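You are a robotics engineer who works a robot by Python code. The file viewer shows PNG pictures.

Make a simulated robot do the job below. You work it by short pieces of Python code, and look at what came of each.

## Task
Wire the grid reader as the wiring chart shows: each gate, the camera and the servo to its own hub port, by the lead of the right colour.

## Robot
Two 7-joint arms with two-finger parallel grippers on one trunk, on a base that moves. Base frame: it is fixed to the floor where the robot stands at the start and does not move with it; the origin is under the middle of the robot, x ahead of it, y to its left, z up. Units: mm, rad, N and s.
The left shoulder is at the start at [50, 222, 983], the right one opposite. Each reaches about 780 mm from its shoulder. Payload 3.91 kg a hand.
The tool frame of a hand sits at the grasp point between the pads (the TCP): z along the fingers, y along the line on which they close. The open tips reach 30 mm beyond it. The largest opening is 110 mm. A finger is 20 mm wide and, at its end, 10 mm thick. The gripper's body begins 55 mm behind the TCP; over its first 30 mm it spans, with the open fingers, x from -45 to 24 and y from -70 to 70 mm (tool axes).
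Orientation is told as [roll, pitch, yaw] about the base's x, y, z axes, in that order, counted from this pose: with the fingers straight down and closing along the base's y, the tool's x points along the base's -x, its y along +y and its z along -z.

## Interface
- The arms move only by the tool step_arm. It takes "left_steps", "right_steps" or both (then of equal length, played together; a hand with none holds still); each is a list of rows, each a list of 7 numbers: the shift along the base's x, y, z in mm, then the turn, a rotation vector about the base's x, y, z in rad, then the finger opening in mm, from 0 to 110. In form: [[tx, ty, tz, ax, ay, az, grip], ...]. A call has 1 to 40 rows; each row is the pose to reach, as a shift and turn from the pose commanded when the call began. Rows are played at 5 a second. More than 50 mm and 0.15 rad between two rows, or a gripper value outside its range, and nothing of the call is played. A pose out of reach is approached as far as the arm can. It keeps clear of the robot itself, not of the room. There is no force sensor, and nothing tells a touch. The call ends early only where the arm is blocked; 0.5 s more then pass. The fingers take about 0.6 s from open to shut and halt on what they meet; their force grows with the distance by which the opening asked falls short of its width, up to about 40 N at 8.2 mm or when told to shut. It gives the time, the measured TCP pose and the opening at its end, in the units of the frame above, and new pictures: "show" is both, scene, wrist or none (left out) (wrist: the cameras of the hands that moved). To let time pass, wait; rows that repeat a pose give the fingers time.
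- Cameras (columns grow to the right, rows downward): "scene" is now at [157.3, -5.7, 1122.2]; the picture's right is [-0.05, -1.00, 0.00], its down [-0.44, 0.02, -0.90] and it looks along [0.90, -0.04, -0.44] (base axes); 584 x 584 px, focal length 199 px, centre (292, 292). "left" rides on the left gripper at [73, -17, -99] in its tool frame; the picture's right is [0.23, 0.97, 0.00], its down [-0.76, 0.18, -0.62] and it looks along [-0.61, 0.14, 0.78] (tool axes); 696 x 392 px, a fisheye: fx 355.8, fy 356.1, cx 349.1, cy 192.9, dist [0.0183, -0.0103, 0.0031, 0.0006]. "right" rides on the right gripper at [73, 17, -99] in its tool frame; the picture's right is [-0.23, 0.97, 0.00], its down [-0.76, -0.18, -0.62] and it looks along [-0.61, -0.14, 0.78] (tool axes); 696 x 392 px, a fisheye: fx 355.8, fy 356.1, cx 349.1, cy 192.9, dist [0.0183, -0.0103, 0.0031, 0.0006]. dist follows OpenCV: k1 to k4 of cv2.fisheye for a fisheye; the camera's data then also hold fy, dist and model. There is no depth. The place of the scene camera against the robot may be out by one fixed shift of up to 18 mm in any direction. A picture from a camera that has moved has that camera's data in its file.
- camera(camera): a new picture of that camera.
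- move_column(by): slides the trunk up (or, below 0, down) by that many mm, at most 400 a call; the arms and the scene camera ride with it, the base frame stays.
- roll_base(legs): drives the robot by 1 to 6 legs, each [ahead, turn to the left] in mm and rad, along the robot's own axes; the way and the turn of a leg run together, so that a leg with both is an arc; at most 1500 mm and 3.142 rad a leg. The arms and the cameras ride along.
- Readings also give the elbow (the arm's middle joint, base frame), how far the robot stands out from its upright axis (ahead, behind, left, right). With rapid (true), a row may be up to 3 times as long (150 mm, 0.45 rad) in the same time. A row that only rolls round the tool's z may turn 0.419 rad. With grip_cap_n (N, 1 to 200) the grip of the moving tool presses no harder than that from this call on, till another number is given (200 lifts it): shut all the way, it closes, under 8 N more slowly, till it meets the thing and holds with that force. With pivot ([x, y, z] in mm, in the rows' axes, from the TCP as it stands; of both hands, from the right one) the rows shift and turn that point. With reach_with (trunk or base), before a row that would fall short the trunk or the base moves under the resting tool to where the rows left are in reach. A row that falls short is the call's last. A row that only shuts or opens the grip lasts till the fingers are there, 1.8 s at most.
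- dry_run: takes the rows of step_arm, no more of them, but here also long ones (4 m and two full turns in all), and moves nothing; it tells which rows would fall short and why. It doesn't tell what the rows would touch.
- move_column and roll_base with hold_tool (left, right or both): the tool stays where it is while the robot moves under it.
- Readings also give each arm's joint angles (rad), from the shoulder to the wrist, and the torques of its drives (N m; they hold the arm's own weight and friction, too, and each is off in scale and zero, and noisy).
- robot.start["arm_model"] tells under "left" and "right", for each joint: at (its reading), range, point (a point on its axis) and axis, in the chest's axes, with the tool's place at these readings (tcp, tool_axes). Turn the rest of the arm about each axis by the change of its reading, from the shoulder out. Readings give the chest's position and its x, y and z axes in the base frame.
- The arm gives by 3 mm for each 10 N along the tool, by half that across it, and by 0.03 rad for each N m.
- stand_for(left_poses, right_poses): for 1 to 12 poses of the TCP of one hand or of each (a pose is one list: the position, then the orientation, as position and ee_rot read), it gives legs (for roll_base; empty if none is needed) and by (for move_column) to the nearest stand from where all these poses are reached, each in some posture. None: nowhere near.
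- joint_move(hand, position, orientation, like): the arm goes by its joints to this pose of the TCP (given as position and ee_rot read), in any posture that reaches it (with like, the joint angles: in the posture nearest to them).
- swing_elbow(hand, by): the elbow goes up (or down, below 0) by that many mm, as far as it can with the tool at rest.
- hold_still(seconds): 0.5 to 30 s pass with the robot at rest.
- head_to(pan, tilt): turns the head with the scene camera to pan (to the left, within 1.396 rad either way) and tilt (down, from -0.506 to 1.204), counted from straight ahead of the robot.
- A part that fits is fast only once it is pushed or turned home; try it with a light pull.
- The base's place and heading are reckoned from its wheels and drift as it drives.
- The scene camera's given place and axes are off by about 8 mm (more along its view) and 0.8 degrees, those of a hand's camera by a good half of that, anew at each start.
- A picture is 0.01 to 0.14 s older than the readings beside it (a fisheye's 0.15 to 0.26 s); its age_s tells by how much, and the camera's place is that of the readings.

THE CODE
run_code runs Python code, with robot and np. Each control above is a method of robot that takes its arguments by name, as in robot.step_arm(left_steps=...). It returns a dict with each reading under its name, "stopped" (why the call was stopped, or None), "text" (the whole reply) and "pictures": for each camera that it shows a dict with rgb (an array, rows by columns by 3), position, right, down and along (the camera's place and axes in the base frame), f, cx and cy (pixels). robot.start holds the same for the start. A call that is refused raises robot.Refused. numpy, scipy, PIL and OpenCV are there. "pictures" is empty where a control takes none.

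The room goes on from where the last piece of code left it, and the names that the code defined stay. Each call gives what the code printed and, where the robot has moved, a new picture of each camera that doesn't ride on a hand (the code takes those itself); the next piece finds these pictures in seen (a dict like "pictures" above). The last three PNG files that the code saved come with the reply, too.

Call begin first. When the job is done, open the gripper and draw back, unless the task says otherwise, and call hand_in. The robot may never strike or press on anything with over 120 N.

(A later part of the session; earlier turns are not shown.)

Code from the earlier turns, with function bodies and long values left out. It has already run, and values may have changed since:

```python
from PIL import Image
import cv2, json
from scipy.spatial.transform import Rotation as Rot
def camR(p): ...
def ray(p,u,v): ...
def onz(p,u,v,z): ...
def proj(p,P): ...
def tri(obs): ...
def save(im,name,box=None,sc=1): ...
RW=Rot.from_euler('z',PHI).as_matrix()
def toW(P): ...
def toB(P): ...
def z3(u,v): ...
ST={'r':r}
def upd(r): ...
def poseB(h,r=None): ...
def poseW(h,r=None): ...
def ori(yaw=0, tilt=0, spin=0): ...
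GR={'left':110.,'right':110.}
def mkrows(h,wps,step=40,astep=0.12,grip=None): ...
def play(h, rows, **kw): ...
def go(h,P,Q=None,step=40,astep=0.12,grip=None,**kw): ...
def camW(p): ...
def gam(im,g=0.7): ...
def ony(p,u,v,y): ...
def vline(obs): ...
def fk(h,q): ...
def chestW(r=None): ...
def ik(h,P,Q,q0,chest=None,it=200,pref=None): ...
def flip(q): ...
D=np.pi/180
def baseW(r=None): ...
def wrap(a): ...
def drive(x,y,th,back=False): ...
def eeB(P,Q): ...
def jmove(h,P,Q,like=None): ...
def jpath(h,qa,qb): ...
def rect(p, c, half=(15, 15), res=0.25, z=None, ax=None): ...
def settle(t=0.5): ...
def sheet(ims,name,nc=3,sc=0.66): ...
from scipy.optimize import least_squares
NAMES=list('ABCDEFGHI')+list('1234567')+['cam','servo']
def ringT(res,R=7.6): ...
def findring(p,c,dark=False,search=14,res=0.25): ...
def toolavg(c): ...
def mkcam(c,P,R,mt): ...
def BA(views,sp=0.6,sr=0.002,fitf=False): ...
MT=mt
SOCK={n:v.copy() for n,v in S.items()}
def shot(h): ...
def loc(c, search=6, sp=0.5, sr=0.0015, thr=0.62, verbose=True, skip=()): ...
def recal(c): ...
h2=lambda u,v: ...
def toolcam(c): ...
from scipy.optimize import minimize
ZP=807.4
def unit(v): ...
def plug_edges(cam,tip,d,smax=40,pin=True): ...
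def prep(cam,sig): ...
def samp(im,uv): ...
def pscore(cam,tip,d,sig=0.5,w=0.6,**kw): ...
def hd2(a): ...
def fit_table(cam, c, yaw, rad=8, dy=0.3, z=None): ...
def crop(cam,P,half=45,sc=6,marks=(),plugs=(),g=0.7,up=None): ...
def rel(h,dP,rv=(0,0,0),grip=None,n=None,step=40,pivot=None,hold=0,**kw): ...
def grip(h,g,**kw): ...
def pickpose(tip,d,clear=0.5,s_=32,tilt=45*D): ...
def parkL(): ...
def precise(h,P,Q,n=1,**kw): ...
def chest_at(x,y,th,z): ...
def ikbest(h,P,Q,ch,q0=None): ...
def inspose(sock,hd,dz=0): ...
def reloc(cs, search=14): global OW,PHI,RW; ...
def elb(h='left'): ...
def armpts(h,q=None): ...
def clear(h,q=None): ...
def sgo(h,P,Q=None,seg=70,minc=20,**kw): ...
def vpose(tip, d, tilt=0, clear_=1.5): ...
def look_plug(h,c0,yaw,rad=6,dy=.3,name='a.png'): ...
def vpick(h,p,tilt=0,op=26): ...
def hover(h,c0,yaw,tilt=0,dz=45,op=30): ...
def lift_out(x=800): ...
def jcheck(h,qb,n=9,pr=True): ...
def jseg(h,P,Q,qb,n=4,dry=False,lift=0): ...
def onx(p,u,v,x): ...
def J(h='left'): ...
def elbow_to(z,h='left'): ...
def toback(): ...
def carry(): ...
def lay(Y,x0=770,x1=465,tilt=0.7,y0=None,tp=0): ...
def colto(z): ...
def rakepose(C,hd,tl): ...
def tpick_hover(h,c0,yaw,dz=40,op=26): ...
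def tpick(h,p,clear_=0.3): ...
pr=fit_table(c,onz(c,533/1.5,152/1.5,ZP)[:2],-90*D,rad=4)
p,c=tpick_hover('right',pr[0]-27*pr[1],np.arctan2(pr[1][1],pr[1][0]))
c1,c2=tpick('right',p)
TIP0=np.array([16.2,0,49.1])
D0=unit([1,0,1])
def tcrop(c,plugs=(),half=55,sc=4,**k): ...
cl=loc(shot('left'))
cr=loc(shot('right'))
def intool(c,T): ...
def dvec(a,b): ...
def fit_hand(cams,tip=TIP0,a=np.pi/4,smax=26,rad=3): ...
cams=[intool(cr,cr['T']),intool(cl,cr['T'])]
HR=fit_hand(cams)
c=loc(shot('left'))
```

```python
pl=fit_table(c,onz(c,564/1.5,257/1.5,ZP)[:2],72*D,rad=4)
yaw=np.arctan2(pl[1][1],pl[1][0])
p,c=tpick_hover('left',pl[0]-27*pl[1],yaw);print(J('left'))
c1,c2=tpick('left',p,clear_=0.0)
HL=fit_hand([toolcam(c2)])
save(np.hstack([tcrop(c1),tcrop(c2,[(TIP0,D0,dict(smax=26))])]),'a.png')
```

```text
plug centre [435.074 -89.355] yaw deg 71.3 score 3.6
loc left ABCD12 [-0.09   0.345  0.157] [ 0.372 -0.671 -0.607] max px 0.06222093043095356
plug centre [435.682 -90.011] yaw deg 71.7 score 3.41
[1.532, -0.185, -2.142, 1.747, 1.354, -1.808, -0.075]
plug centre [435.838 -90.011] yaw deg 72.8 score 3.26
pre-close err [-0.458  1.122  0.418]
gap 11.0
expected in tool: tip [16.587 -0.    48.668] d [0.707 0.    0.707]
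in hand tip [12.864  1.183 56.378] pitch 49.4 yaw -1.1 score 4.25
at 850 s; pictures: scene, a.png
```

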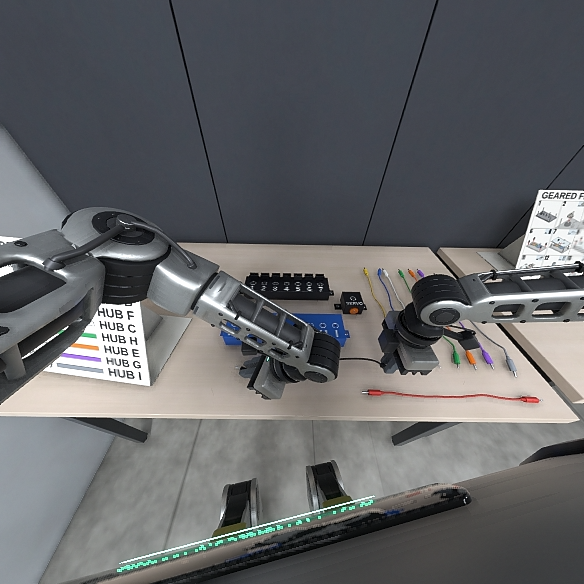

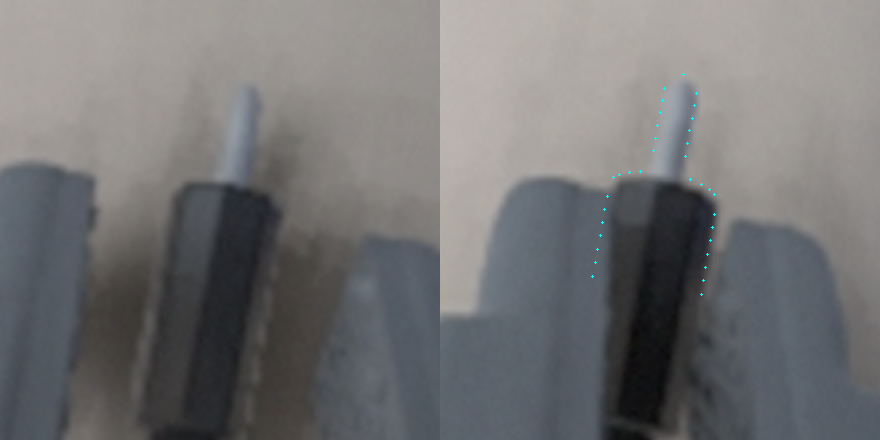

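```python
HAND={'left':(TIP0+[-.4,0.3,-.7],D0),'right':HR}
def tipW(h,T=None):
    P,R=T or poseW(h);return P+R@HAND[h][0],R@HAND[h][1]
def plugpose(h,tip,hd,lean=0):
    # tool pose that puts the pin's tip at 'tip', pin straight down (lean: less roll), hand heading hd
    t,d=HAND[h];Q=ori(hd,np.arctan2(d[0],d[2])-lean)
    if lean==0:
        v=Q@d;ax=np.cross(v,[0,0,-1]);Q=Rot.from_rotvec(ax).as_matrix()@Q
    return np.array(tip,float)-Q@t,Q
def handgap(ql=None,qr=None):
    A=armpts('left',ql)[8:];B=armpts('right',qr)[8:]
    return round((np.linalg.norm(A[:,None,:3]-B[None,:,:3],axis=2)-A[:,None,3]-B[None,:,3]).min())
def go2(L=None,R=None,step=25,astep=0.1,seg=4,ming=5,minc=20,maxd=300):
    T={h:poseW(h) for h in('left','right')};G={'left':L or T['left'],'right':R or T['right']};mv=[h for h,g in(('left',L),('right',R)) if g is not None]
    rv={h:Rot.from_matrix(G[h][1]@T[h][1].T).as_rotvec() for h in T}
    n=int(max([1]+[np.ceil(np.linalg.norm(np.array(G[h][0])-T[h][0])/step) for h in mv]+[np.ceil(np.linalg.norm(rv[h])/astep) for h in mv]))
    at=lambda h,t:(T[h][0]+(np.array(G[h][0])-T[h][0])*t,Rot.from_rotvec(rv[h]*t).as_matrix()@T[h][1])
    i=0
    while i<n:
        j=min(n,i+seg);q={h:ik(h,*at(h,j/n),J(h))[0] for h in T}
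        g=handgap(q['left'],q['right']);cl=clear('left',q['left'])[0]
        if g<ming or cl<minc: raise Exception('gap %s chart %s at t=%.2f'%(g,cl,j/n))
        kw={}
        for h in mv:
            P0,Q0=at(h,i/n) if i else T[h];rows=[]
            for k in range(i+1,j+1):
                P,Q=at(h,k/n);rows.append([float(x) for x in list(RW@(P-P0))+list(RW@Rot.from_matrix(Q@Q0.T).as_rotvec())+[GR[h]]])
            kw[h+'_steps']=rows
        r=upd(robot.step_arm(**kw))
        if r['stopped'] or 'out of reach' in r['text']: raise Exception(str([l for l in r['text'].split('\n') if 'reach' in l])+str(r['stopped']))
        i=j
    tl,tr=[tipW(h) for h in('left','right')]
    print('tips',tl[0].round(),tr[0].round(),'tail dist',np.linalg.norm(tl[0]-48*tl[1]-tr[0]+48*tr[1]).round(),'gap',handgap(),'chart',clear('left')[0],'grips',ST['r']['left_finger_gap'],ST['r']['right_finger_gap'])
go2(L=([440,-120,885],ori(-105*D,0)),R=([440,-410,885],ori(90*D,0)))
go2(L=([460,-130,925],ori(-50*D,0.4)),R=([480,-385,925],ori(90*D,0.4)))
go2(L=plugpose('left',[520,-110,890],0),R=plugpose('right',[610,-290,890],90*D))
settle();print(J('left'),J('right'))
c=shot('scene');save(gam(c,.9),'a.png',(130,180,450,420),4)
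```

```text
tips [ 446. -106.  836.] [ 441. -426.  836.] tail dist 253.0 gap 185 chart 108 grips 11.0 10.9
tips [ 463. -133.  875.] [ 480. -381.  871.] tail dist 217.0 gap 192 chart 126 grips 11.0 10.9
tips [ 518. -110.  889.] [ 610. -290.  889.] tail dist 202.0 gap 163 chart 125 grips 11.0 10.9
[1.169, 0.44, -1.679, 2.225, 0.33, -1.611, 1.604] [1.415, 1.082, -1.747, 1.684, 2.21, -0.798, -1.175]
at 861 s; pictures: scene, a.png
```

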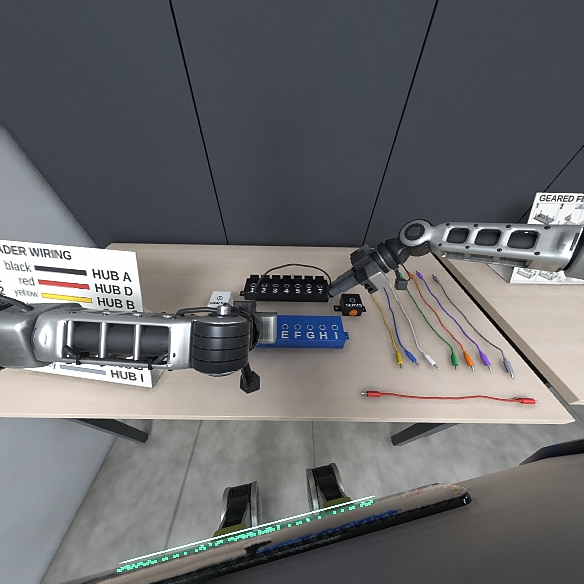

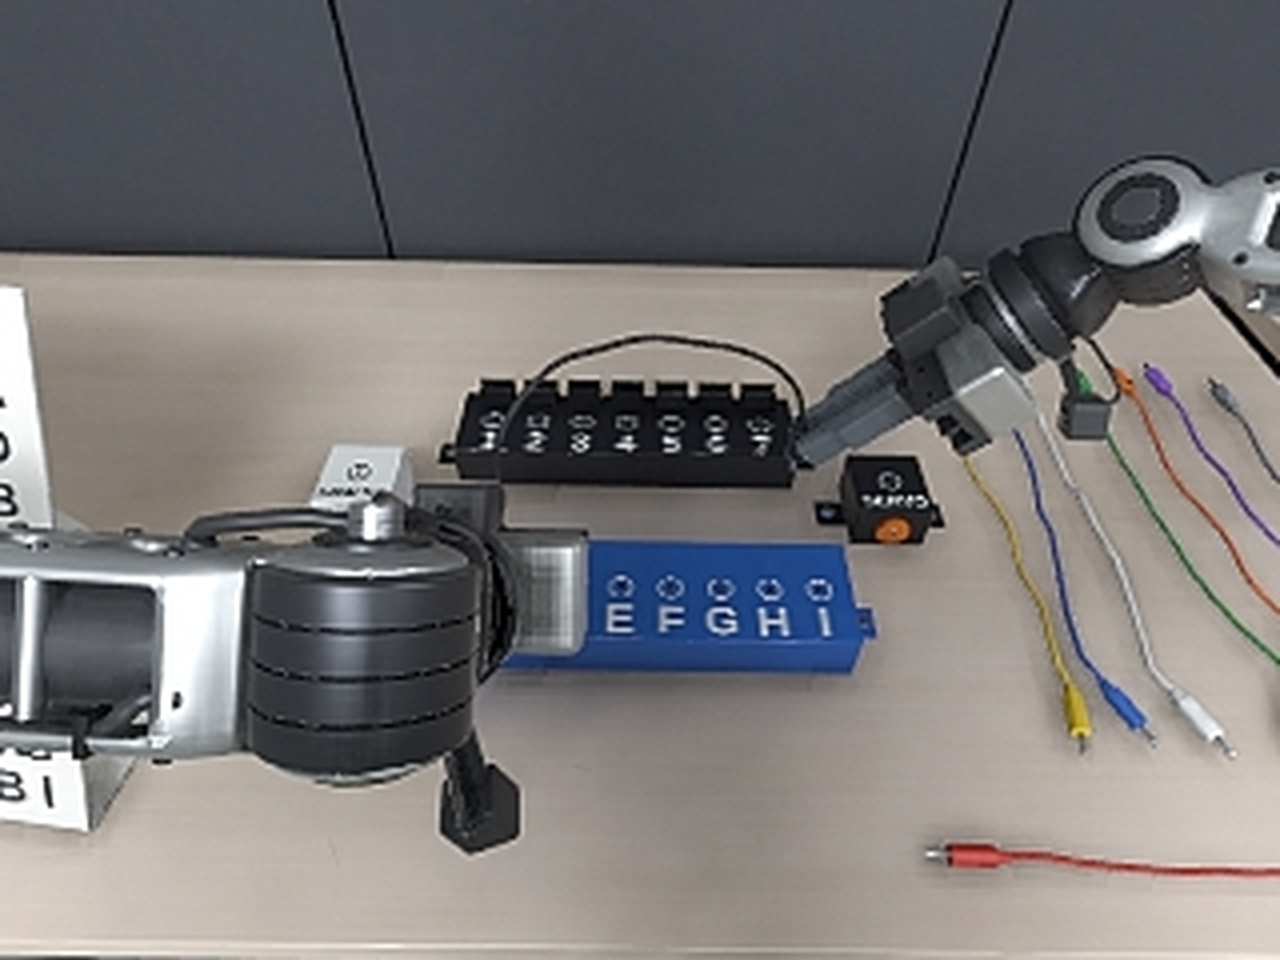

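```python
colto(1130)
go2(L=plugpose('left',SOCK['A']+[0,0,25],10*D),R=plugpose('right',[640,-130,870],100*D))
go2(L=plugpose('left',SOCK['A']+[0,0,6],10*D));settle()
cl=loc(shot('left'));cr=loc(shot('right'))
save(gam(cl),'b.png',sc=1.5);save(gam(cr),'c.png',sc=1.5)
cams=[intool(cl,cl['T']),intool(cr,cl['T'])]
HL=fit_hand(cams,HAND['left'][0])
save(np.hstack([crop(cams[0],[5,0,35],50,5,plugs=[(*HL,dict(smax=26))]),crop(cams[1],[5,0,35],41.67,6,plugs=[(*HL,dict(smax=26))],up=-10*D0)]),'a.png')
```

```text
tips [547. -43. 855.] [ 638. -131.  868.] tail dist 127.0 gap 88 chart 87 grips 11.0 10.9
tips [549. -44. 846.] [ 638. -131.  868.] tail dist 127.0 gap 88 chart 88 grips 11.0 10.9
loc left ABCDE [0.622 0.384 0.571] [-0.36  -0.342 -0.534] max px 0.10657662142023128
loc right ABC123 [ 2.214 -0.926  0.875] [-0.181  0.174 -0.24 ] max px 0.2573833005146753
in hand tip [16.203 -0.048 48.598] pitch 48.3 yaw -0.8 score 4.39
at 866 s; pictures: scene, b.png, c.png, a.png
```

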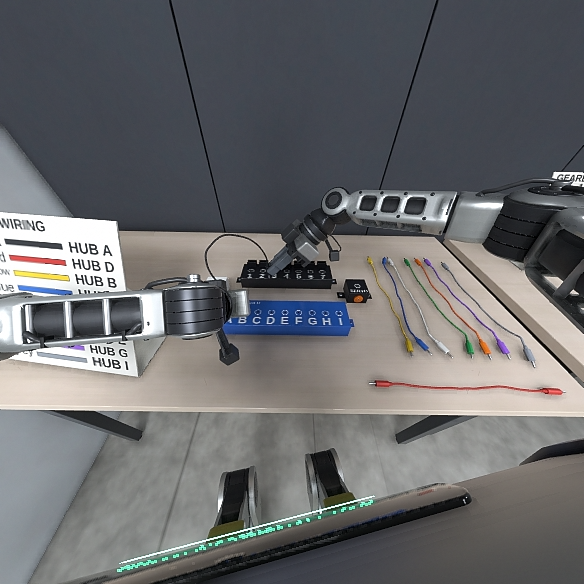

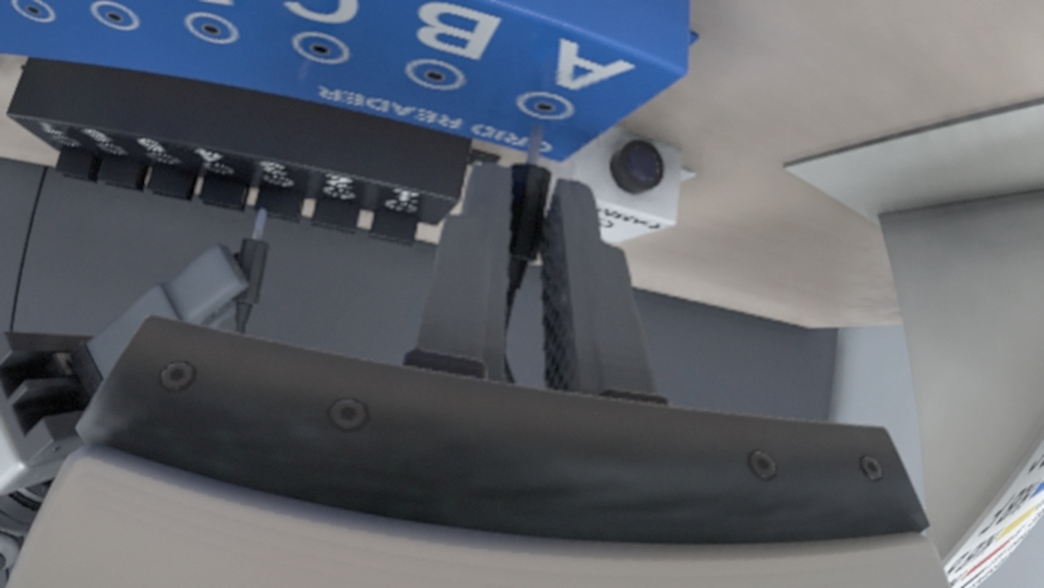

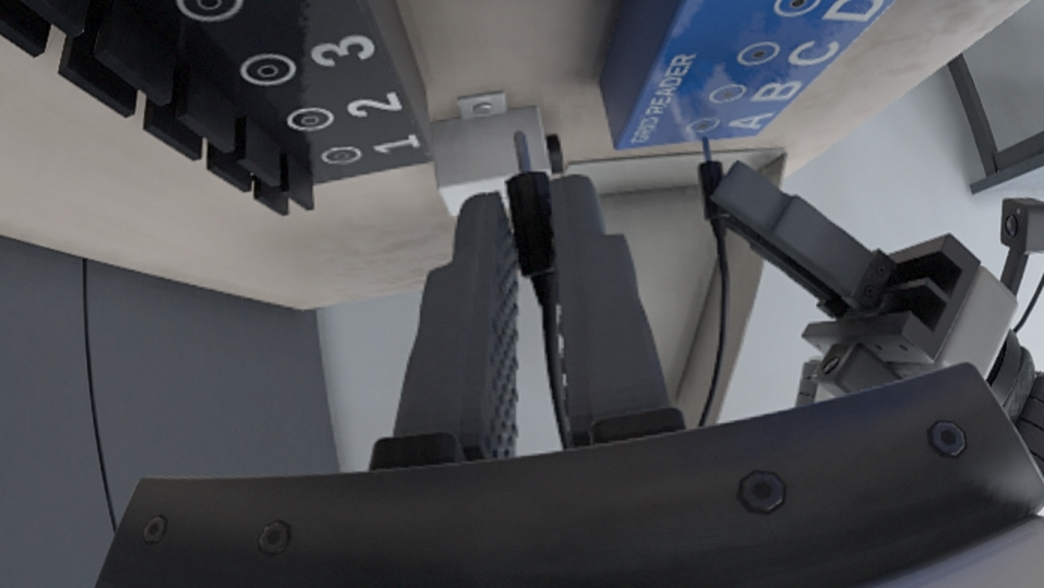

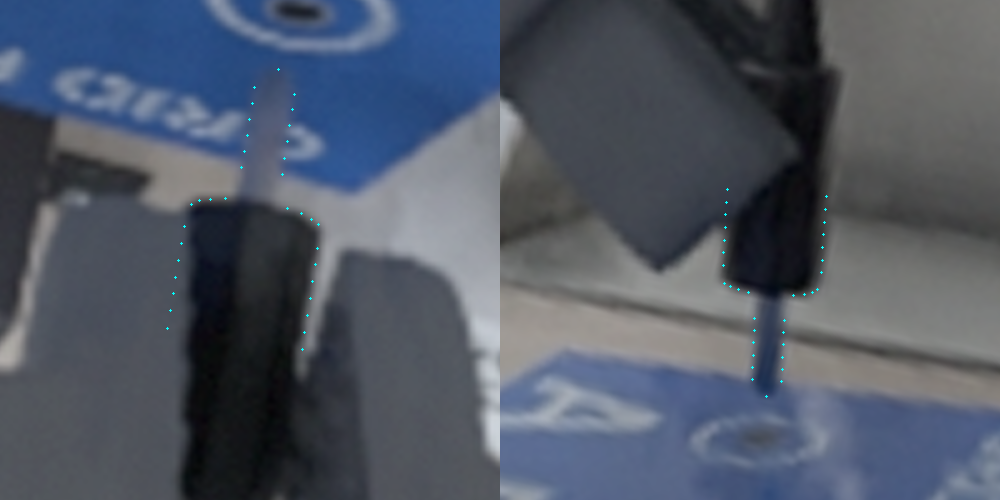

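```python
def plug_edges(cam,tip,d,smax=40,pin=True,free=None,smin=0):
    v=unit(tip-20*d-cam['position']);n=unit(np.cross(d,v));m=np.cross(d,n);e=np.cross(v,n);e=e*np.sign(e@d)
    if m@e<0: m=-m
    Ps=[];Ns=[];Ws=[];r=5.7
    for sg in(1,-1):
        sm=40 if (free is not None and sg*n@free>0.6) else smax
        for s_ in np.arange(15.5,sm-1,1.5): Ps.append(tip-s_*d+sg*r*n);Ns.append(sg*n);Ws.append(1)
    for ph in(.35,.6,.85,1.1):
        for sg in(1,-1):
            Ps.append(tip-14*d+r*(sg*np.cos(ph)*n+np.sin(ph)*m));Ns.append(e);Ws.append(1.5)
            if smax>=40 and ph<.9: Ps.append(tip-40*d+r*(sg*np.cos(ph)*n-np.sin(ph)*m));Ns.append(-e);Ws.append(1.)
    if pin:
        for s_ in np.arange(2+smin,11.1,1.5):
            for sg in(1,-1): Ps.append(tip-s_*d+sg*1.75*n);Ns.append(sg*n);Ws.append(0.7)
        if smin==0: Ps.append(tip);Ns.append(e);Ws.append(1.5)
    return np.array(Ps),np.array(Ns),np.array(Ws)
FREE=unit([-1,0,1]);KW=dict(smax=25,free=FREE)
def fit_hand(cams,init,rad=2.5,**kw):
    kw={**KW,**kw};tip,d0=init;a=np.arctan2(d0[0],d0[2])
    def mk(x):
        d=dvec(x[3]/15,x[4]/15);return x[:3]+14*d,d
    f=lambda x,**k:-np.mean([pscore(c,*mk(x),**kw,**k) for c in cams])+0.3*x[4]**2
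    x0=np.r_[tip-14*dvec(a,0),a*15,0];rng=np.random.default_rng(0)
    cand=sorted([(f(x,sig=1,w=1.2),tuple(x)) for x in [x0+rng.uniform(-1,1,5)*[rad,1.2,rad,1.2,.1] for _ in range(300)]])[:4]+[(0,tuple(x0))]
    best=min([minimize(f,np.array(x),method='Nelder-Mead',options=dict(initial_simplex=np.array(x)+np.vstack([np.zeros(5),.6*np.eye(5)]),xatol=.03,fatol=1e-3)) for _,x in cand],key=lambda o:o.fun)
    t,d=mk(best.x);print('in hand tip',t,'pitch',round(best.x[3]/15/D,1),'yaw',round(best.x[4]/15/D,1),'score',round(-best.fun,2));return t,d
OTH={'left':'right','right':'left'};USED=set()
def measure(h,n,fit=True,name='a.png',**kw):
    settle();a=loc(shot(h),skip=USED,sp=0.8);b=loc(shot(OTH[h]),skip=USED,sp=0.8)
    cams=[intool(a,a['T']),intool(b,a['T'])]
    if fit:
        t,d=fit_hand(cams,HAND[h],**kw);H=(t,d)
    else: H=HAND[h]
    P,R=a['T'];tip=P+R@H[0];d=R@H[1]
    print(n,'tip - socket',tip-SOCK[n],'lean deg',np.round(d[:2]/D,1))
    S_=R.T@(SOCK[n]-P);up=R.T@[0,0,10.]
    ims=[]
    for c in cams:
        sc=1.9*np.linalg.norm(c['position']-H[0])/100*1.35
        ims.append(cv2.resize(crop(c,H[0]-17*H[1],220/sc,sc,plugs=[(*H,{**KW,**kw})],marks=[S_],up=up),(440,440)))
    save(np.hstack(ims),name)
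    ST['m']=dict(a=a,b=b,H=H,tip=tip,d=d,ims=ims);return H,tip,d
def align(h,n,tip,d,dz,rot=True):
    rv=np.cross(d,[0,0,-1.]) if rot else np.zeros(3);P,R=poseW(h)
    return rel(h,SOCK[n]+[0,0,dz]-tip,rv,pivot=R@HAND[h][0],n=2,hold=1)
HAND['left']=fit_hand(cams,HL)
align('left','A',*tipW('left',cl['T']),3)
H,tip,d=measure('left','A')
```

```text
in hand tip [16.257  0.088 48.566] pitch 48.6 yaw -0.4 score 4.42
loc left ABCDE [ 0.19   0.391 -0.557] [0.2   0.015 0.075] max px 0.03538291739906185
loc right BC123 [ 2.204 -0.969  0.869] [-0.264 -0.038 -0.666] max px 0.23042863584805673
in hand tip [16.474  0.076 48.291] pitch 49.1 yaw -0.3 score 4.61
A tip - socket [-0.144  0.156  3.124] lean deg [-0.3 -0. ]
at 868 s; pictures: scene, a.png
```

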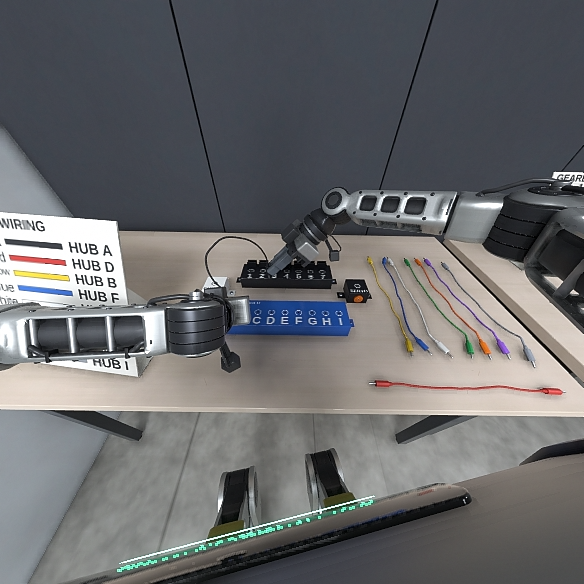

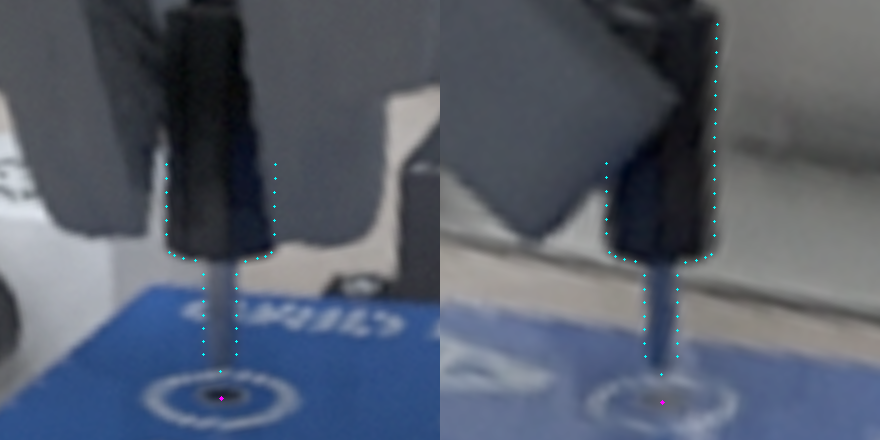

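```python
HAND['left']=H;print(ST['r']['left_joint torques'])
rel('left',[0,0,-9],n=5,hold=1);USED.add('A')
H,tip,d=measure('left','A',smin=7,rad=1.5);print(ST['r']['left_joint torques'])
```

```text
[11.12, -0.72, 5.24, 1.98, -0.78, 0.04, -0.08]
loc: only ['B']
loc right BC123 [ 2.037 -0.954  0.911] [-0.349  0.188 -0.837] max px 0.16424270290994517
in hand tip [15.872  0.406 49.144] pitch 49.5 yaw -0.1 score 4.48
A tip - socket [-0.25   0.289 -4.966] lean deg [-0.4  0.2]
Traceback (most recent call last):
  File "code72", line 4, in <module>
    H,tip,d=measure('left','A',smin=7,rad=1.5);print(ST['r']['left_joint torques'])
            ~~~~~~~^^^^^^^^^^^^^^^^^^^^^^^^^^^
  File "code71", line 41, in measure
    ims.append(cv2.resize(crop(c,H[0]-17*H[1],220/sc,sc,plugs=[(*H,{**KW,**kw})],marks=[S_],up=up),(440,440)))
                          ~~~~^^^^^^^^^^^^^^^^^^^^^^^^^^^^^^^^^^^^^^^^^^^^^^^^^^^^^^^^^^^^^^^^^^^^
  File "code23", line 50, in crop
    for tp in plugs: dot(plug_edges(cam,*tp[:2],**(tp[2] if len(tp)>2 else {}))[0],(0,255,255))
                         ~~~~~~~~~~^^^^^^^^^^^^^^^^^^^^^^^^^^^^^^^^^^^^^^^^^^^^
TypeError: plug_edges() got an unexpected keyword argument 'rad'
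at 869 s; pictures: scene
```

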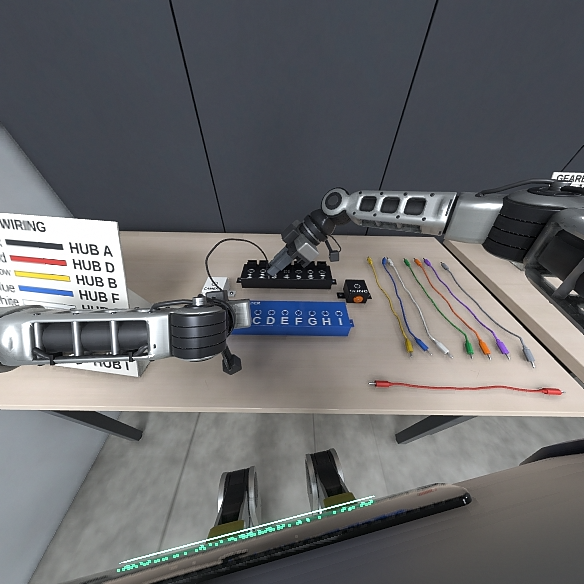

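```python
def findring(p,c,dark=False,search=14,res=0.25):
    uv=proj(p,c)
    if not(8<uv[0]<688 and 5<uv[1]<300): return None
    d=c-p['position']
    if -d[2]/np.linalg.norm(d)<0.25: return None
    im=rect(p,c,(10.5+search,)*2,res).astype(np.float32)
    g=im[...,0]*0.6+im[...,1]*0.4
    if dark: g=-g
    m=cv2.matchTemplate(g,ringT(res),cv2.TM_CCOEFF_NORMED)
    i,j=np.unravel_index(m.argmax(),m.shape)
    if not(0<i<m.shape[0]-1 and 0<j<m.shape[1]-1): return None
    di=0.5*(m[i-1,j]-m[i+1,j])/(m[i-1,j]-2*m[i,j]+m[i+1,j]);dj=0.5*(m[i,j-1]-m[i,j+1])/(m[i,j-1]-2*m[i,j]+m[i,j+1])
    X=c+np.array([-((i+di)*res-search),-((j+dj)*res-search),0])
    return proj(p,X),float(m[i,j]),X
def measure(h,n,fit=True,name='a.png',rad=2.5,verbose=False,**kw):
    settle();a=loc(shot(h),skip=USED,sp=0.8,verbose=verbose);b=loc(shot(OTH[h]),skip=USED,sp=0.8,verbose=verbose)
    cams=[intool(a,a['T']),intool(b,a['T'])]
    H=fit_hand(cams,HAND[h],rad=rad,**kw) if fit else HAND[h]
    P,R=a['T'];tip=P+R@H[0];d=R@H[1]
    print(n,'tip - socket',tip-SOCK[n],'lean deg',np.round(d[:2]/D,1),'rings',a.get('n'),b.get('n'),'tq',ST['r'][h+'_joint torques'][:6])
    S_=R.T@(SOCK[n]-P);up=R.T@[0,0,10.]
    ims=[]
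    for c in cams:
        sc=1.9*np.linalg.norm(c['position']-H[0])/100*1.1
        ims.append(cv2.resize(crop(c,H[0]-19*H[1],170/sc,sc,plugs=[(*H,{**KW,**kw})],marks=[S_],up=up),(340,340)))
    save(np.hstack(ims),name)
    ST['m']=dict(a=a,b=b,H=H,tip=tip,d=d,ims=ims);return H,tip,d
rel('left',[0,0,-9],n=5,hold=1)
H,tip,d=measure('left','A',pin=False,rad=1.5)
```

```text
in hand tip [16.233  0.277 48.722] pitch 48.7 yaw -0.1 score 4.16
A tip - socket [ 0.453  0.372 -9.908] lean deg [1.2 0.4] rings 3 5 tq [5.61, -0.6, 1.6, 1.05, 1.35, 0.5]
at 871 s; pictures: scene, a.png
```

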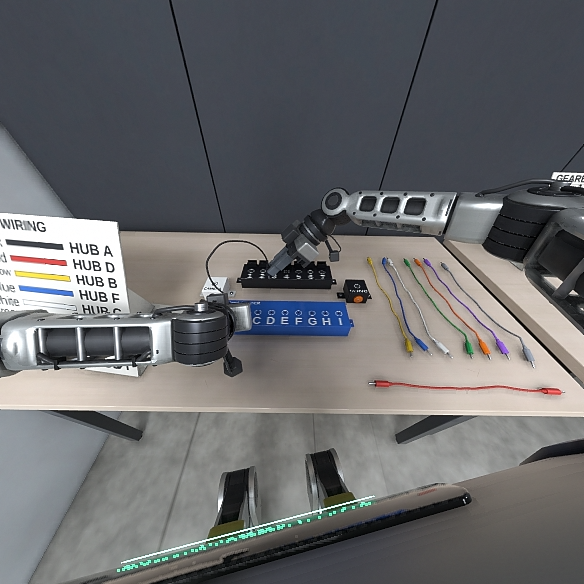

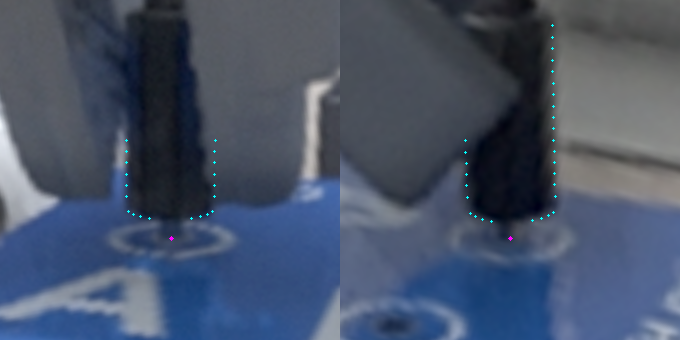

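```python
def force(h,tq0):
    c,Rc=chestW();p,R,pts,ax=fk(h,J(h));t=p+R@HAND[h][0]
    Jv=np.cross(ax,(t-pts)/1000)@Rc.T;dt=np.array(ST['r'][h+'_joint torques'])-tq0
    w=np.array([1,1,1,1,3,3,3.]);return -np.linalg.lstsq(Jv*w[:,None],dt*w,rcond=None)[0]
tq0=np.array([11.12, -0.72, 5.24, 1.98, -0.78, 0.04, -0.08]);print(force('left',tq0))
for i in range(3):
    rel('left',[0,0,-2.5],n=2,hold=1)
    H,tip,d=measure('left','A',pin=False,rad=1.5);print('F',force('left',tq0))
    if tip[2]-SOCK['A'][2]<-13.3: break
```

```text
[ 0.56   1.156 12.071]
in hand tip [16.256  0.327 48.675] pitch 49.1 yaw 0.1 score 4.0
A tip - socket [  0.39    0.414 -13.104] lean deg [0.6 0.5] rings 3 5 tq [6.56, -0.41, 2.3, 1.43, 0.9, 0.4]
F [0.81  0.823 9.455]
in hand tip [16.27   0.3   48.828] pitch 49.0 yaw -0.1 score 3.85
A tip - socket [  0.433   0.427 -13.991] lean deg [0.8 0.4] rings 2 5 tq [6.17, -0.52, 1.94, 0.78, 0.97, 0.55]
F [-1.069  1.18  11.749]
at 874 s; pictures: scene, a.png
```

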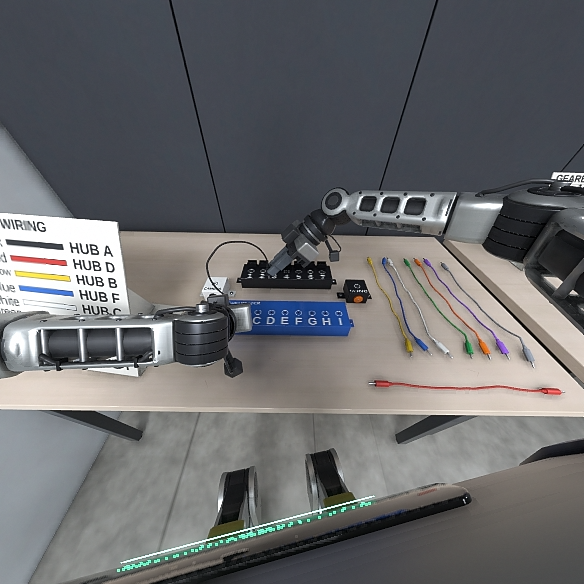

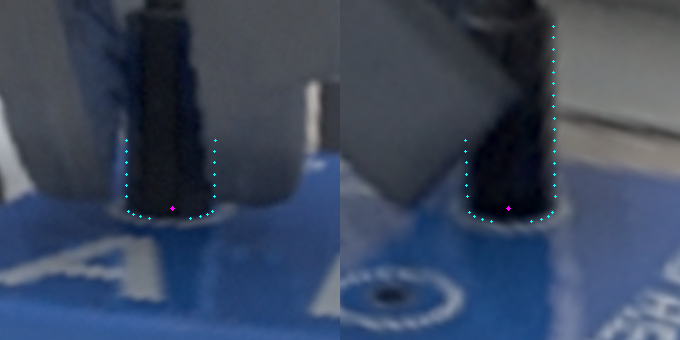

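```python
rel('left',[0,0,-2],n=2,hold=1);H,tip,d=measure('left','A',pin=False,rad=1.0);print('F',force('left',tq0))
rel('left',[0,0,8],n=4,hold=1);H,tip,d=measure('left','A',pin=False,rad=1.0);print('F',force('left',tq0))
rel('left',[0,0,1.5],n=2,hold=1);H,tip,d=measure('left','A',pin=False,rad=1.0);print('F',force('left',tq0))
```

```text
in hand tip [17.588  0.435 49.364] pitch 50.0 yaw 0.3 score 3.89
A tip - socket [  0.187   0.48  -15.388] lean deg [-0.1  0.6] rings 2 5 tq [4.54, -0.6, 0.77, 0.34, 1.57, 0.76]
F [-1.542  1.722 15.8  ]
in hand tip [17.32   0.509 49.718] pitch 48.9 yaw 0.2 score 3.89
A tip - socket [  0.387   0.613 -15.424] lean deg [0.1 0.6] rings 3 5 tq [9.21, -0.16, 4.04, 1.94, -0.17, 0.11]
F [ 0.622 -0.064  3.448]
in hand tip [16.335  0.285 48.623] pitch 49.0 yaw -0.1 score 3.92
A tip - socket [  0.3     0.325 -14.002] lean deg [-0.2  0.2] rings 3 5 tq [10.68, -0.33, 5.04, 2.19, -0.72, -0.04]
F [ 0.663 -0.375  0.07 ]
at 878 s; pictures: scene, a.png
```

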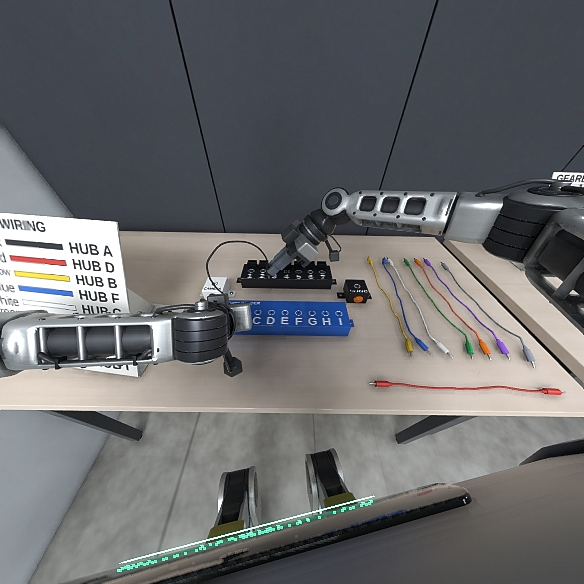

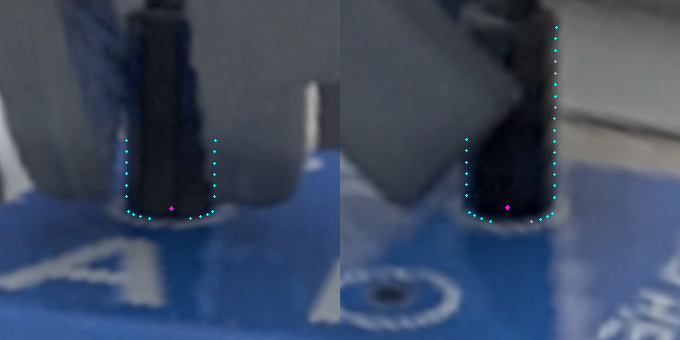

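```python
rel('left',[0,0,2],n=2,hold=1);H,tip,d=measure('left','A',fit=False,pin=False);print('F',force('left',tq0))
rel('left',[0,0,-3],n=2,hold=1)
grip('left',22,hold=1)
P,R=poseW('left');rel('left',-25*R[:,2]+[0,0,0],step=10)
settle();a=loc(shot('left'),skip=USED);b=loc(shot('right'),skip=USED)
def seated(c,n,sz=300):
    sc=1.7*np.linalg.norm(c['position']-SOCK[n])/100
    return cv2.resize(crop(c,SOCK[n]+[0,0,14],150/sc,sc,plugs=[(SOCK[n]-[0,0,14],np.array([0,0,-1.]),dict(pin=False))],up=[0,0,10]),(sz,sz))
save(np.hstack([seated(a,'A'),seated(b,'A')]),'a.png')
```

```text
A tip - socket [ -0.035   0.071 -13.829] lean deg [-0.6 -0.1] rings 3 5 tq [12.49, -0.25, 5.99, 3.3, -1.35, -0.39]
F [ 3.066 -1.257 -5.821]
loc left BCDEF [ 1.203 -0.667  0.341] [-0.626 -0.449  0.587] max px 0.09806964066240198
loc right BC123 [ 0.074 -0.7    1.021] [-0.28  -0.159  0.003] max px 0.09916972303531679
at 882 s; pictures: scene, a.png
```

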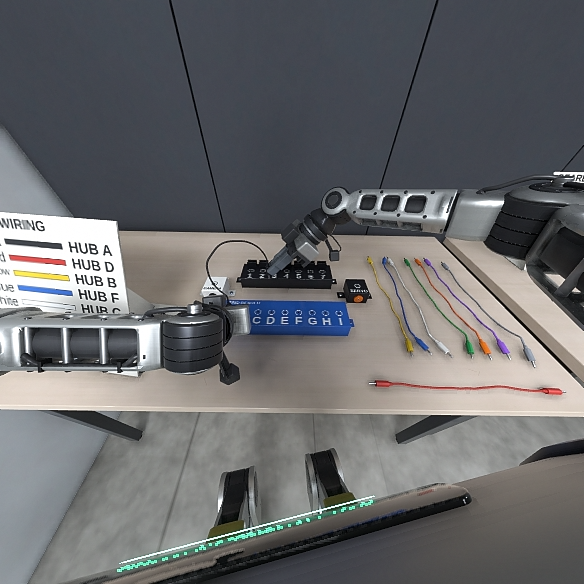

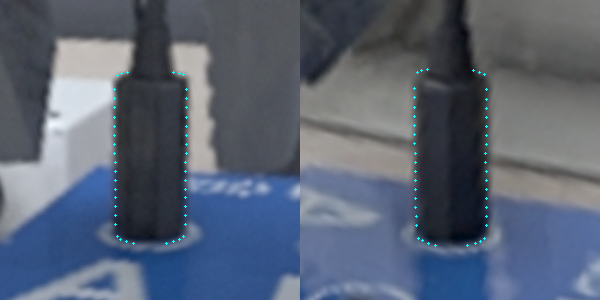

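```python
go2(L=([480,-25,895],ori(10*D,0.75)));grip('left',110)
go2(R=plugpose('right',SOCK['cam']+[0,-60,30],100*D));go2(R=plugpose('right',SOCK['cam']+[0,0,6],100*D))
H,tip,d=measure('right','cam',verbose=True)
save(np.vstack([gam(ST['m']['a']),gam(ST['m']['b'])]),'b.png')
```

```text
tips [501. -23. 850.] [ 640. -132.  869.] tail dist 175.0 gap 136 chart 83 grips 21.9 10.9
tips [501. -23. 850.] [648. -33. 870.] tail dist 144.0 gap 104 chart 83 grips 109.8 10.9
tips [501. -23. 850.] [650.  22. 845.] tail dist 150.0 gap 94 chart 83 grips 109.8 10.9
loc: only ['cam']
loc left BCDEF [-0.208 -0.405 -0.317] [-0.138  0.116 -0.288] max px 0.07708317369036878
in hand tip [17.419 -0.29  49.344] pitch 48.6 yaw 0.3 score 4.5
cam tip - socket [ 0.614 -3.81   5.009] lean deg [ 0.3 -3.3] rings None 5 tq [17.26, -0.12, 5.67, 0.72, 0.42, 0.33]
at 887 s; pictures: scene, a.png, b.png
```

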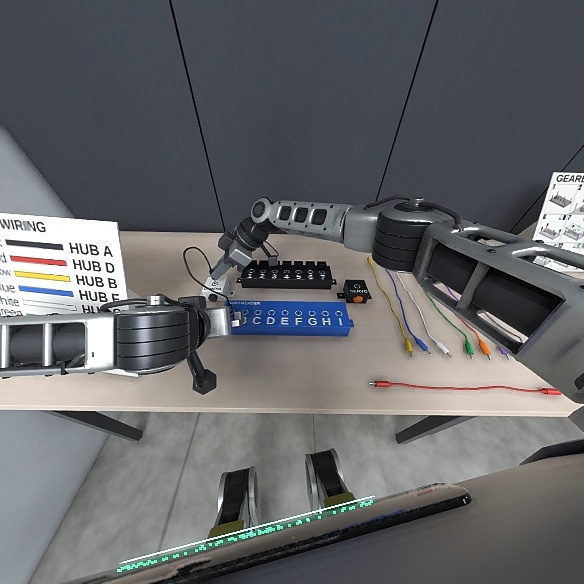

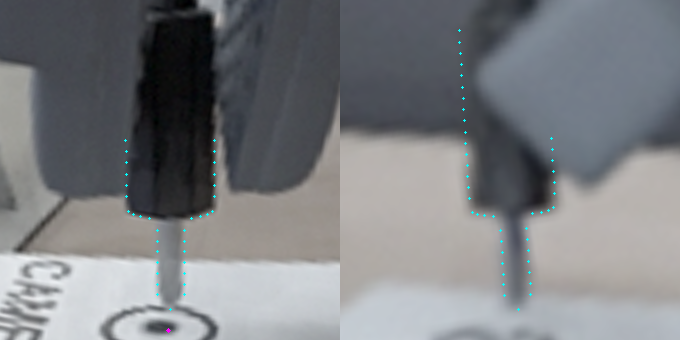

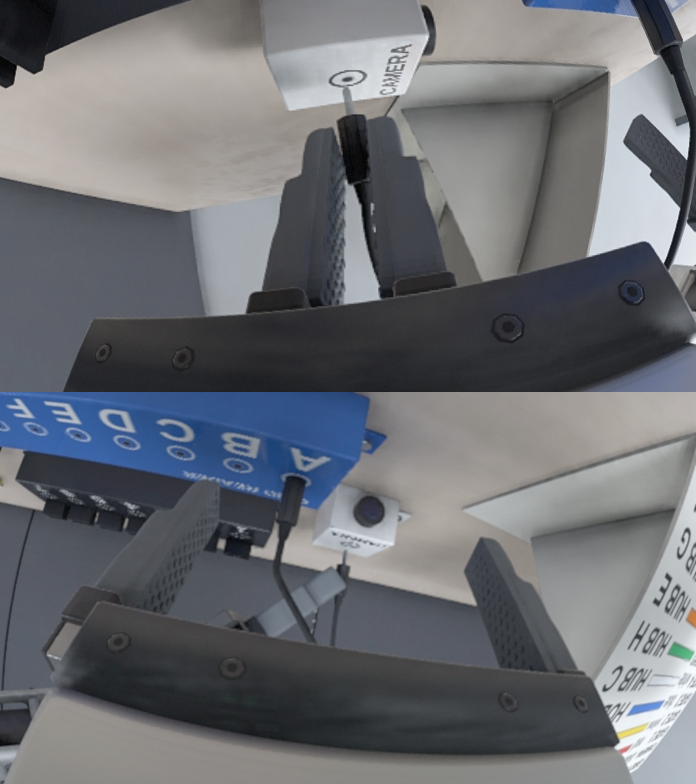

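```python
def loc(c,search=5,sp=0.8,sr=0.0015,thr=0.6,verbose=True,skip=()):
    o={}
    for n in NAMES:
        if n in skip: continue
        f=findring(c,SOCK[n],n=='cam',search)
        if f and f[1]>thr: o[n]=f
    if len(o)<1:
        if verbose: print('loc: none')
        return c
    P,R=c['T'];X=np.array([SOCK[n] for n in o]);U=np.array([f[0] for f in o.values()])
    def mk(d): return mkcam(c,P+d[:3],Rot.from_rotvec(d[3:]).as_matrix()@R,MT[c['hand']])
    def res(d): return np.r_[(proj(mk(d),X)-U).ravel()/0.15,d[:3]/sp,d[3:]/sr]
    z=least_squares(res,np.zeros(6),loss='soft_l1',f_scale=2,x_scale=[1,1,1,.003,.003,.003])
    q=mk(z.x);q['d']=z.x;q['n']=''.join(n[0] for n in o)
    if verbose: print('loc',c['hand'],q['n'],z.x[:3],z.x[3:]*1000,'max px',round(np.abs(res(z.x)[:-6]).max()*.15,2))
    return q
go2(L=([500,-15,920],ori(10*D,0.6)))
H,tip,d=measure('right','cam',verbose=True);HAND['right']=H
align('right','cam',tip,d,3)
H,tip,d=measure('right','cam',verbose=True)
```

```text
tips [514. -12. 870.] [648.  22. 844.] tail dist 129.0 gap 73 chart 63 grips 109.8 10.9
loc right c [ 1.303 -0.007 -0.21 ] [-0.02  -0.189 -0.094] max px 0.02
loc left BCD45 [0.246 0.792 0.729] [ 0.378 -0.163  0.901] max px 0.1
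in hand tip [16.971 -0.35  49.758] pitch 47.1 yaw 0.2 score 4.41
cam tip - socket [ 1.987 -3.257  4.928] lean deg [ 0.2 -1.8] rings c BCD45 tq [16.86, -1.02, 5.67, 0.49, 0.4, 0.36]
loc right c [ 0.946  0.025 -0.1  ] [-0.004 -0.146 -0.068] max px 0.01
loc left BCD45 [0.161 0.843 0.698] [ 0.288 -0.727  1.018] max px 0.11
in hand tip [16.727 -0.352 49.87 ] pitch 46.5 yaw 0.2 score 4.51
cam tip - socket [1.029 1.301 4.062] lean deg [0.  0.6] rings c BCD45 tq [16.97, -0.32, 5.56, 0.71, 0.41, 0.33]
at 889 s; pictures: scene, a.png
```

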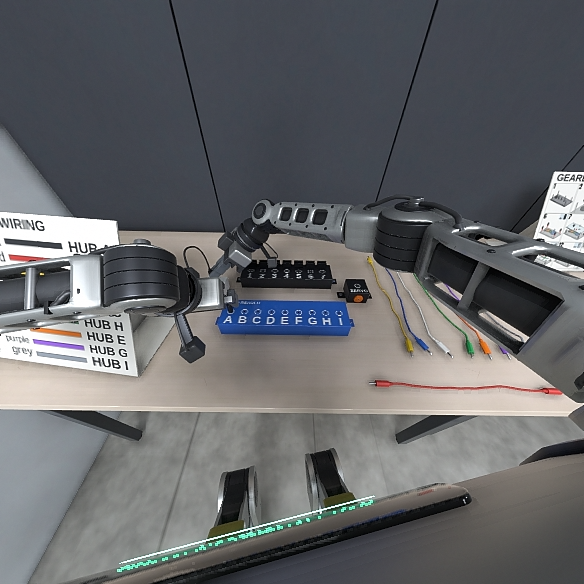

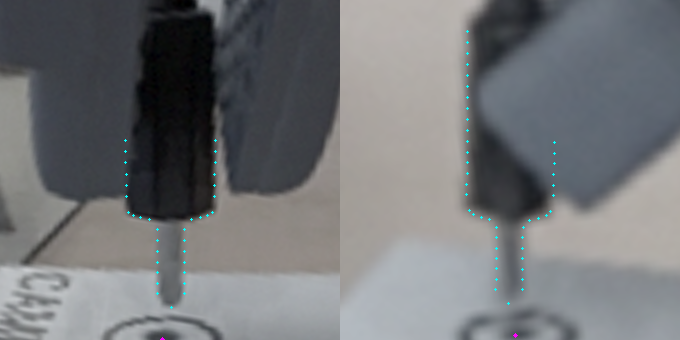

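```python
def measure(h,n,fit=True,name='a.png',rad=2.0,verbose=False,quiet=False,**kw):
    settle();a=loc(shot(h),skip=USED,verbose=verbose);b=loc(shot(OTH[h]),skip=USED,verbose=verbose)
    cams=[intool(a,a['T']),intool(b,a['T'])]
    H=fit_hand(cams,HAND[h],rad=rad,**kw) if fit else HAND[h]
    P,R=a['T'];tip=P+R@H[0];d=R@H[1]
    if not quiet: print(n,'tip - socket',(tip-SOCK[n]).round(2),'lean',np.round(d[:2]/D,1),'rings',a.get('n'),b.get('n'))
    S_=R.T@(SOCK[n]-P);up=R.T@[0,0,10.]
    ims=[]
    for c in cams:
        sc=1.9*np.linalg.norm(c['position']-H[0])/100*0.95
        ims.append(cv2.resize(crop(c,H[0]-17*H[1],150/sc,sc,plugs=[(*H,{**KW,**kw})],marks=[S_],up=up),(300,300)))
    save(np.hstack(ims),name)
    ST['m']=dict(a=a,b=b,H=H,tip=tip,d=d,ims=ims);return H,tip,d
def centre(h,n,it=5):
    for i in range(it):
        H,tip,d=measure(h,n);HAND[h]=H;e=tip-SOCK[n]
        if np.hypot(*e[:2])<0.55 and np.hypot(*d[:2])<1.5*D and e[2]<5: return True
        align(h,n,tip,d,3,rot=np.hypot(*d[:2])>1.0*D)
    return False
def press(h,n):
    m=ST['m'];ims=list(m['ims']);z=m['tip'][2]-SOCK[n][2];tq0=np.array(ST['r'][h+'_joint torques'])
    USED.add(n);cmd=z
    def step(dz,k=None):
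        nonlocal cmd;rel(h,[0,0,dz],n=k or int(max(2,abs(dz)//2)),hold=1);cmd+=dz
        H,tip,d=measure(h,n,fit=False,pin=False,quiet=True);F=force(h,tq0);e=tip-SOCK[n]
        print('  cmd %.1f'%cmd,'tip',e.round(1),'lean',np.round(d[:2]/D,1),'F',F.round(1),ST['m']['a'].get('n'));return e[2],F[2]
    z,F=step(-5-z)
    if z>-2.5 or F>7:
        step(8);USED.discard(n);raise Exception('did not enter')
    z,F=step(-10)
    for i in range(5):
        z,F=step(-2.5)
        if (z<-13.2 and F>14) or F>24: break
    ims+=ST['m']['ims'];save(np.hstack(ims),'a.png')
    if z>-12.8: raise Exception('not home')
    z,F=step(-12-cmd)
    for i in range(3):
        if F<-2.5: break
        z,F=step(1.0)
    ims=ims[:2]+ST['m']['ims'];save(np.hstack(ims),'a.png')
    if z>-12.6: raise Exception('came out at pull')
    rel(h,[0,0,-13.6-cmd],n=2,hold=1)
def release(h,n,op=21):
    grip(h,op,hold=1);P,R=poseW(h);rel(h,-25*R[:,2],step=10)
    settle();a=loc(shot(h),skip=USED,verbose=False);b=loc(shot(OTH[h]),skip=USED,verbose=False)
    im=np.array(Image.open('a.png'));save(np.hstack([im[:,:600],seated(a,n),seated(b,n)]),'a.png')
assert centre('right','cam')
press('right','cam');release('right','cam')
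```

```text
in hand tip [16.718 -0.348 49.885] pitch 46.5 yaw 0.2 score 4.4
cam tip - socket [1.08 1.16 3.98] lean [-0.   0.5] rings c BCDE45
in hand tip [16.429 -0.43  50.661] pitch 47.1 yaw 0.2 score 4.48
cam tip - socket [-0.38 -0.2   2.73] lean [ 0.1 -0. ] rings c BCDE45
  cmd -5.0 tip [-1.   0.6 -3.6] lean [0.1 0.1] F [-0.  -0.4  2.4] None
  cmd -15.0 tip [-0.2 -0.7 -8.8] lean [0.  0.3] F [-1.  -3.3 10.1] 1
  cmd -17.5 tip [ -0.1  -0.4 -12.7] lean [0.1 0.3] F [-0.8 -3.6  9.5] 1
  cmd -20.0 tip [  0.1  -0.2 -13.9] lean [0.  0.3] F [-0.9 -3.6  9.9] 1
  cmd -22.5 tip [  0.1  -0.  -13.8] lean [-0.   0.6] F [-1.2 -4.2 13.8] 1
  cmd -25.0 tip [  0.1   0.2 -13.7] lean [0.1 0.9] F [-0.5 -4.8 16.7] 1
  cmd -12.0 tip [  0.5   0.3 -13.9] lean [ 0.2 -0.2] F [ 2.2  1.1 -3.3] 1
at 904 s; pictures: scene, a.png
```

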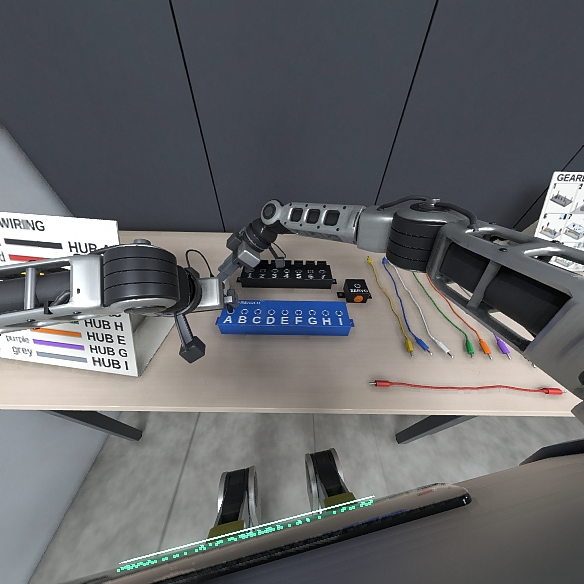

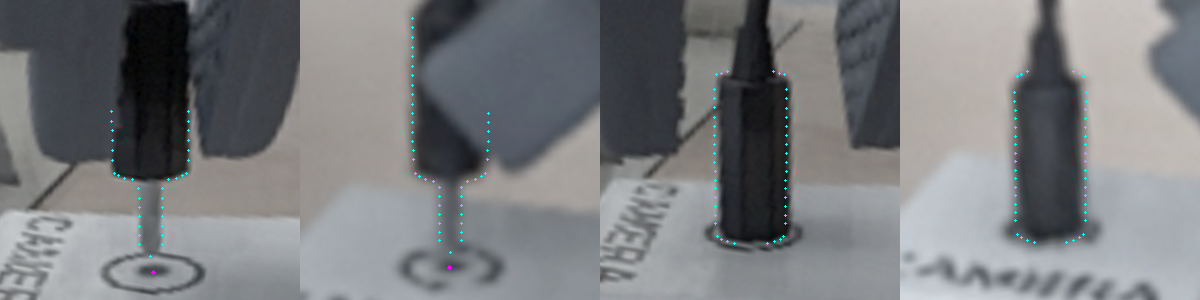

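```python
def parkL():
    P,Q=poseW('left');sgo('left',[min(P[0],450),P[1],max(P[2],940)],Q,seg=110)
    sgo('left',[330,120,1100],ori(-40*D,0.15),seg=110,grip=30)
P,R=poseW('right');sgo('right',P+[0,-100,50],R,seg=110)
parkL()
sgo('right',[560,-330,990],ori(90*D,0.2),seg=110,grip=40);settle();c=loc(shot('right'),skip=USED)
sgo('right',[400,-400,900],ori(90*D,0),seg=110);settle();c2=loc(shot('right'),skip=USED)
save(np.vstack([gam(c)[:300],gam(c2)[:300]]),'a.png',sc=1.5)
```

```text
Traceback (most recent call last):
  File "code80", line 6, in <module>
    parkL()
    ~~~~~^^
  File "code80", line 4, in parkL
    sgo('left',[330,120,1100],ori(-40*D,0.15),seg=110,grip=30)
    ~~~^^^^^^^^^^^^^^^^^^^^^^^^^^^^^^^^^^^^^^^^^^^^^^^^^^^^^^^
  File "code32", line 10, in sgo
    if r['stopped'] or 'out of reach' in r['text']: raise Exception('short: '+str([l for l in r['text'].split('\n') if 'reach' in l])+str(r['stopped'])+str(poseW(h)[0]))
                                                    ^^^^^^^^^^^^^^^^^^^^^^^^^^^^^^^^^^^^^^^^^^^^^^^^^^^^^^^^^^^^^^^^^^^^^^^^^^^^^^^^^^^^^^^^^^^^^^^^^^^^^^^^^^^^^^^^^^^^^
Exception: short: ['left hand out of reach, approached as far as the arm can: row 1 (row 1: joint 4 at its end (1 is at the shoulder); short by 10.0 mm and 0.035 rad)']None[442.561  -4.406 951.4  ]
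at 907 s; pictures: scene
```

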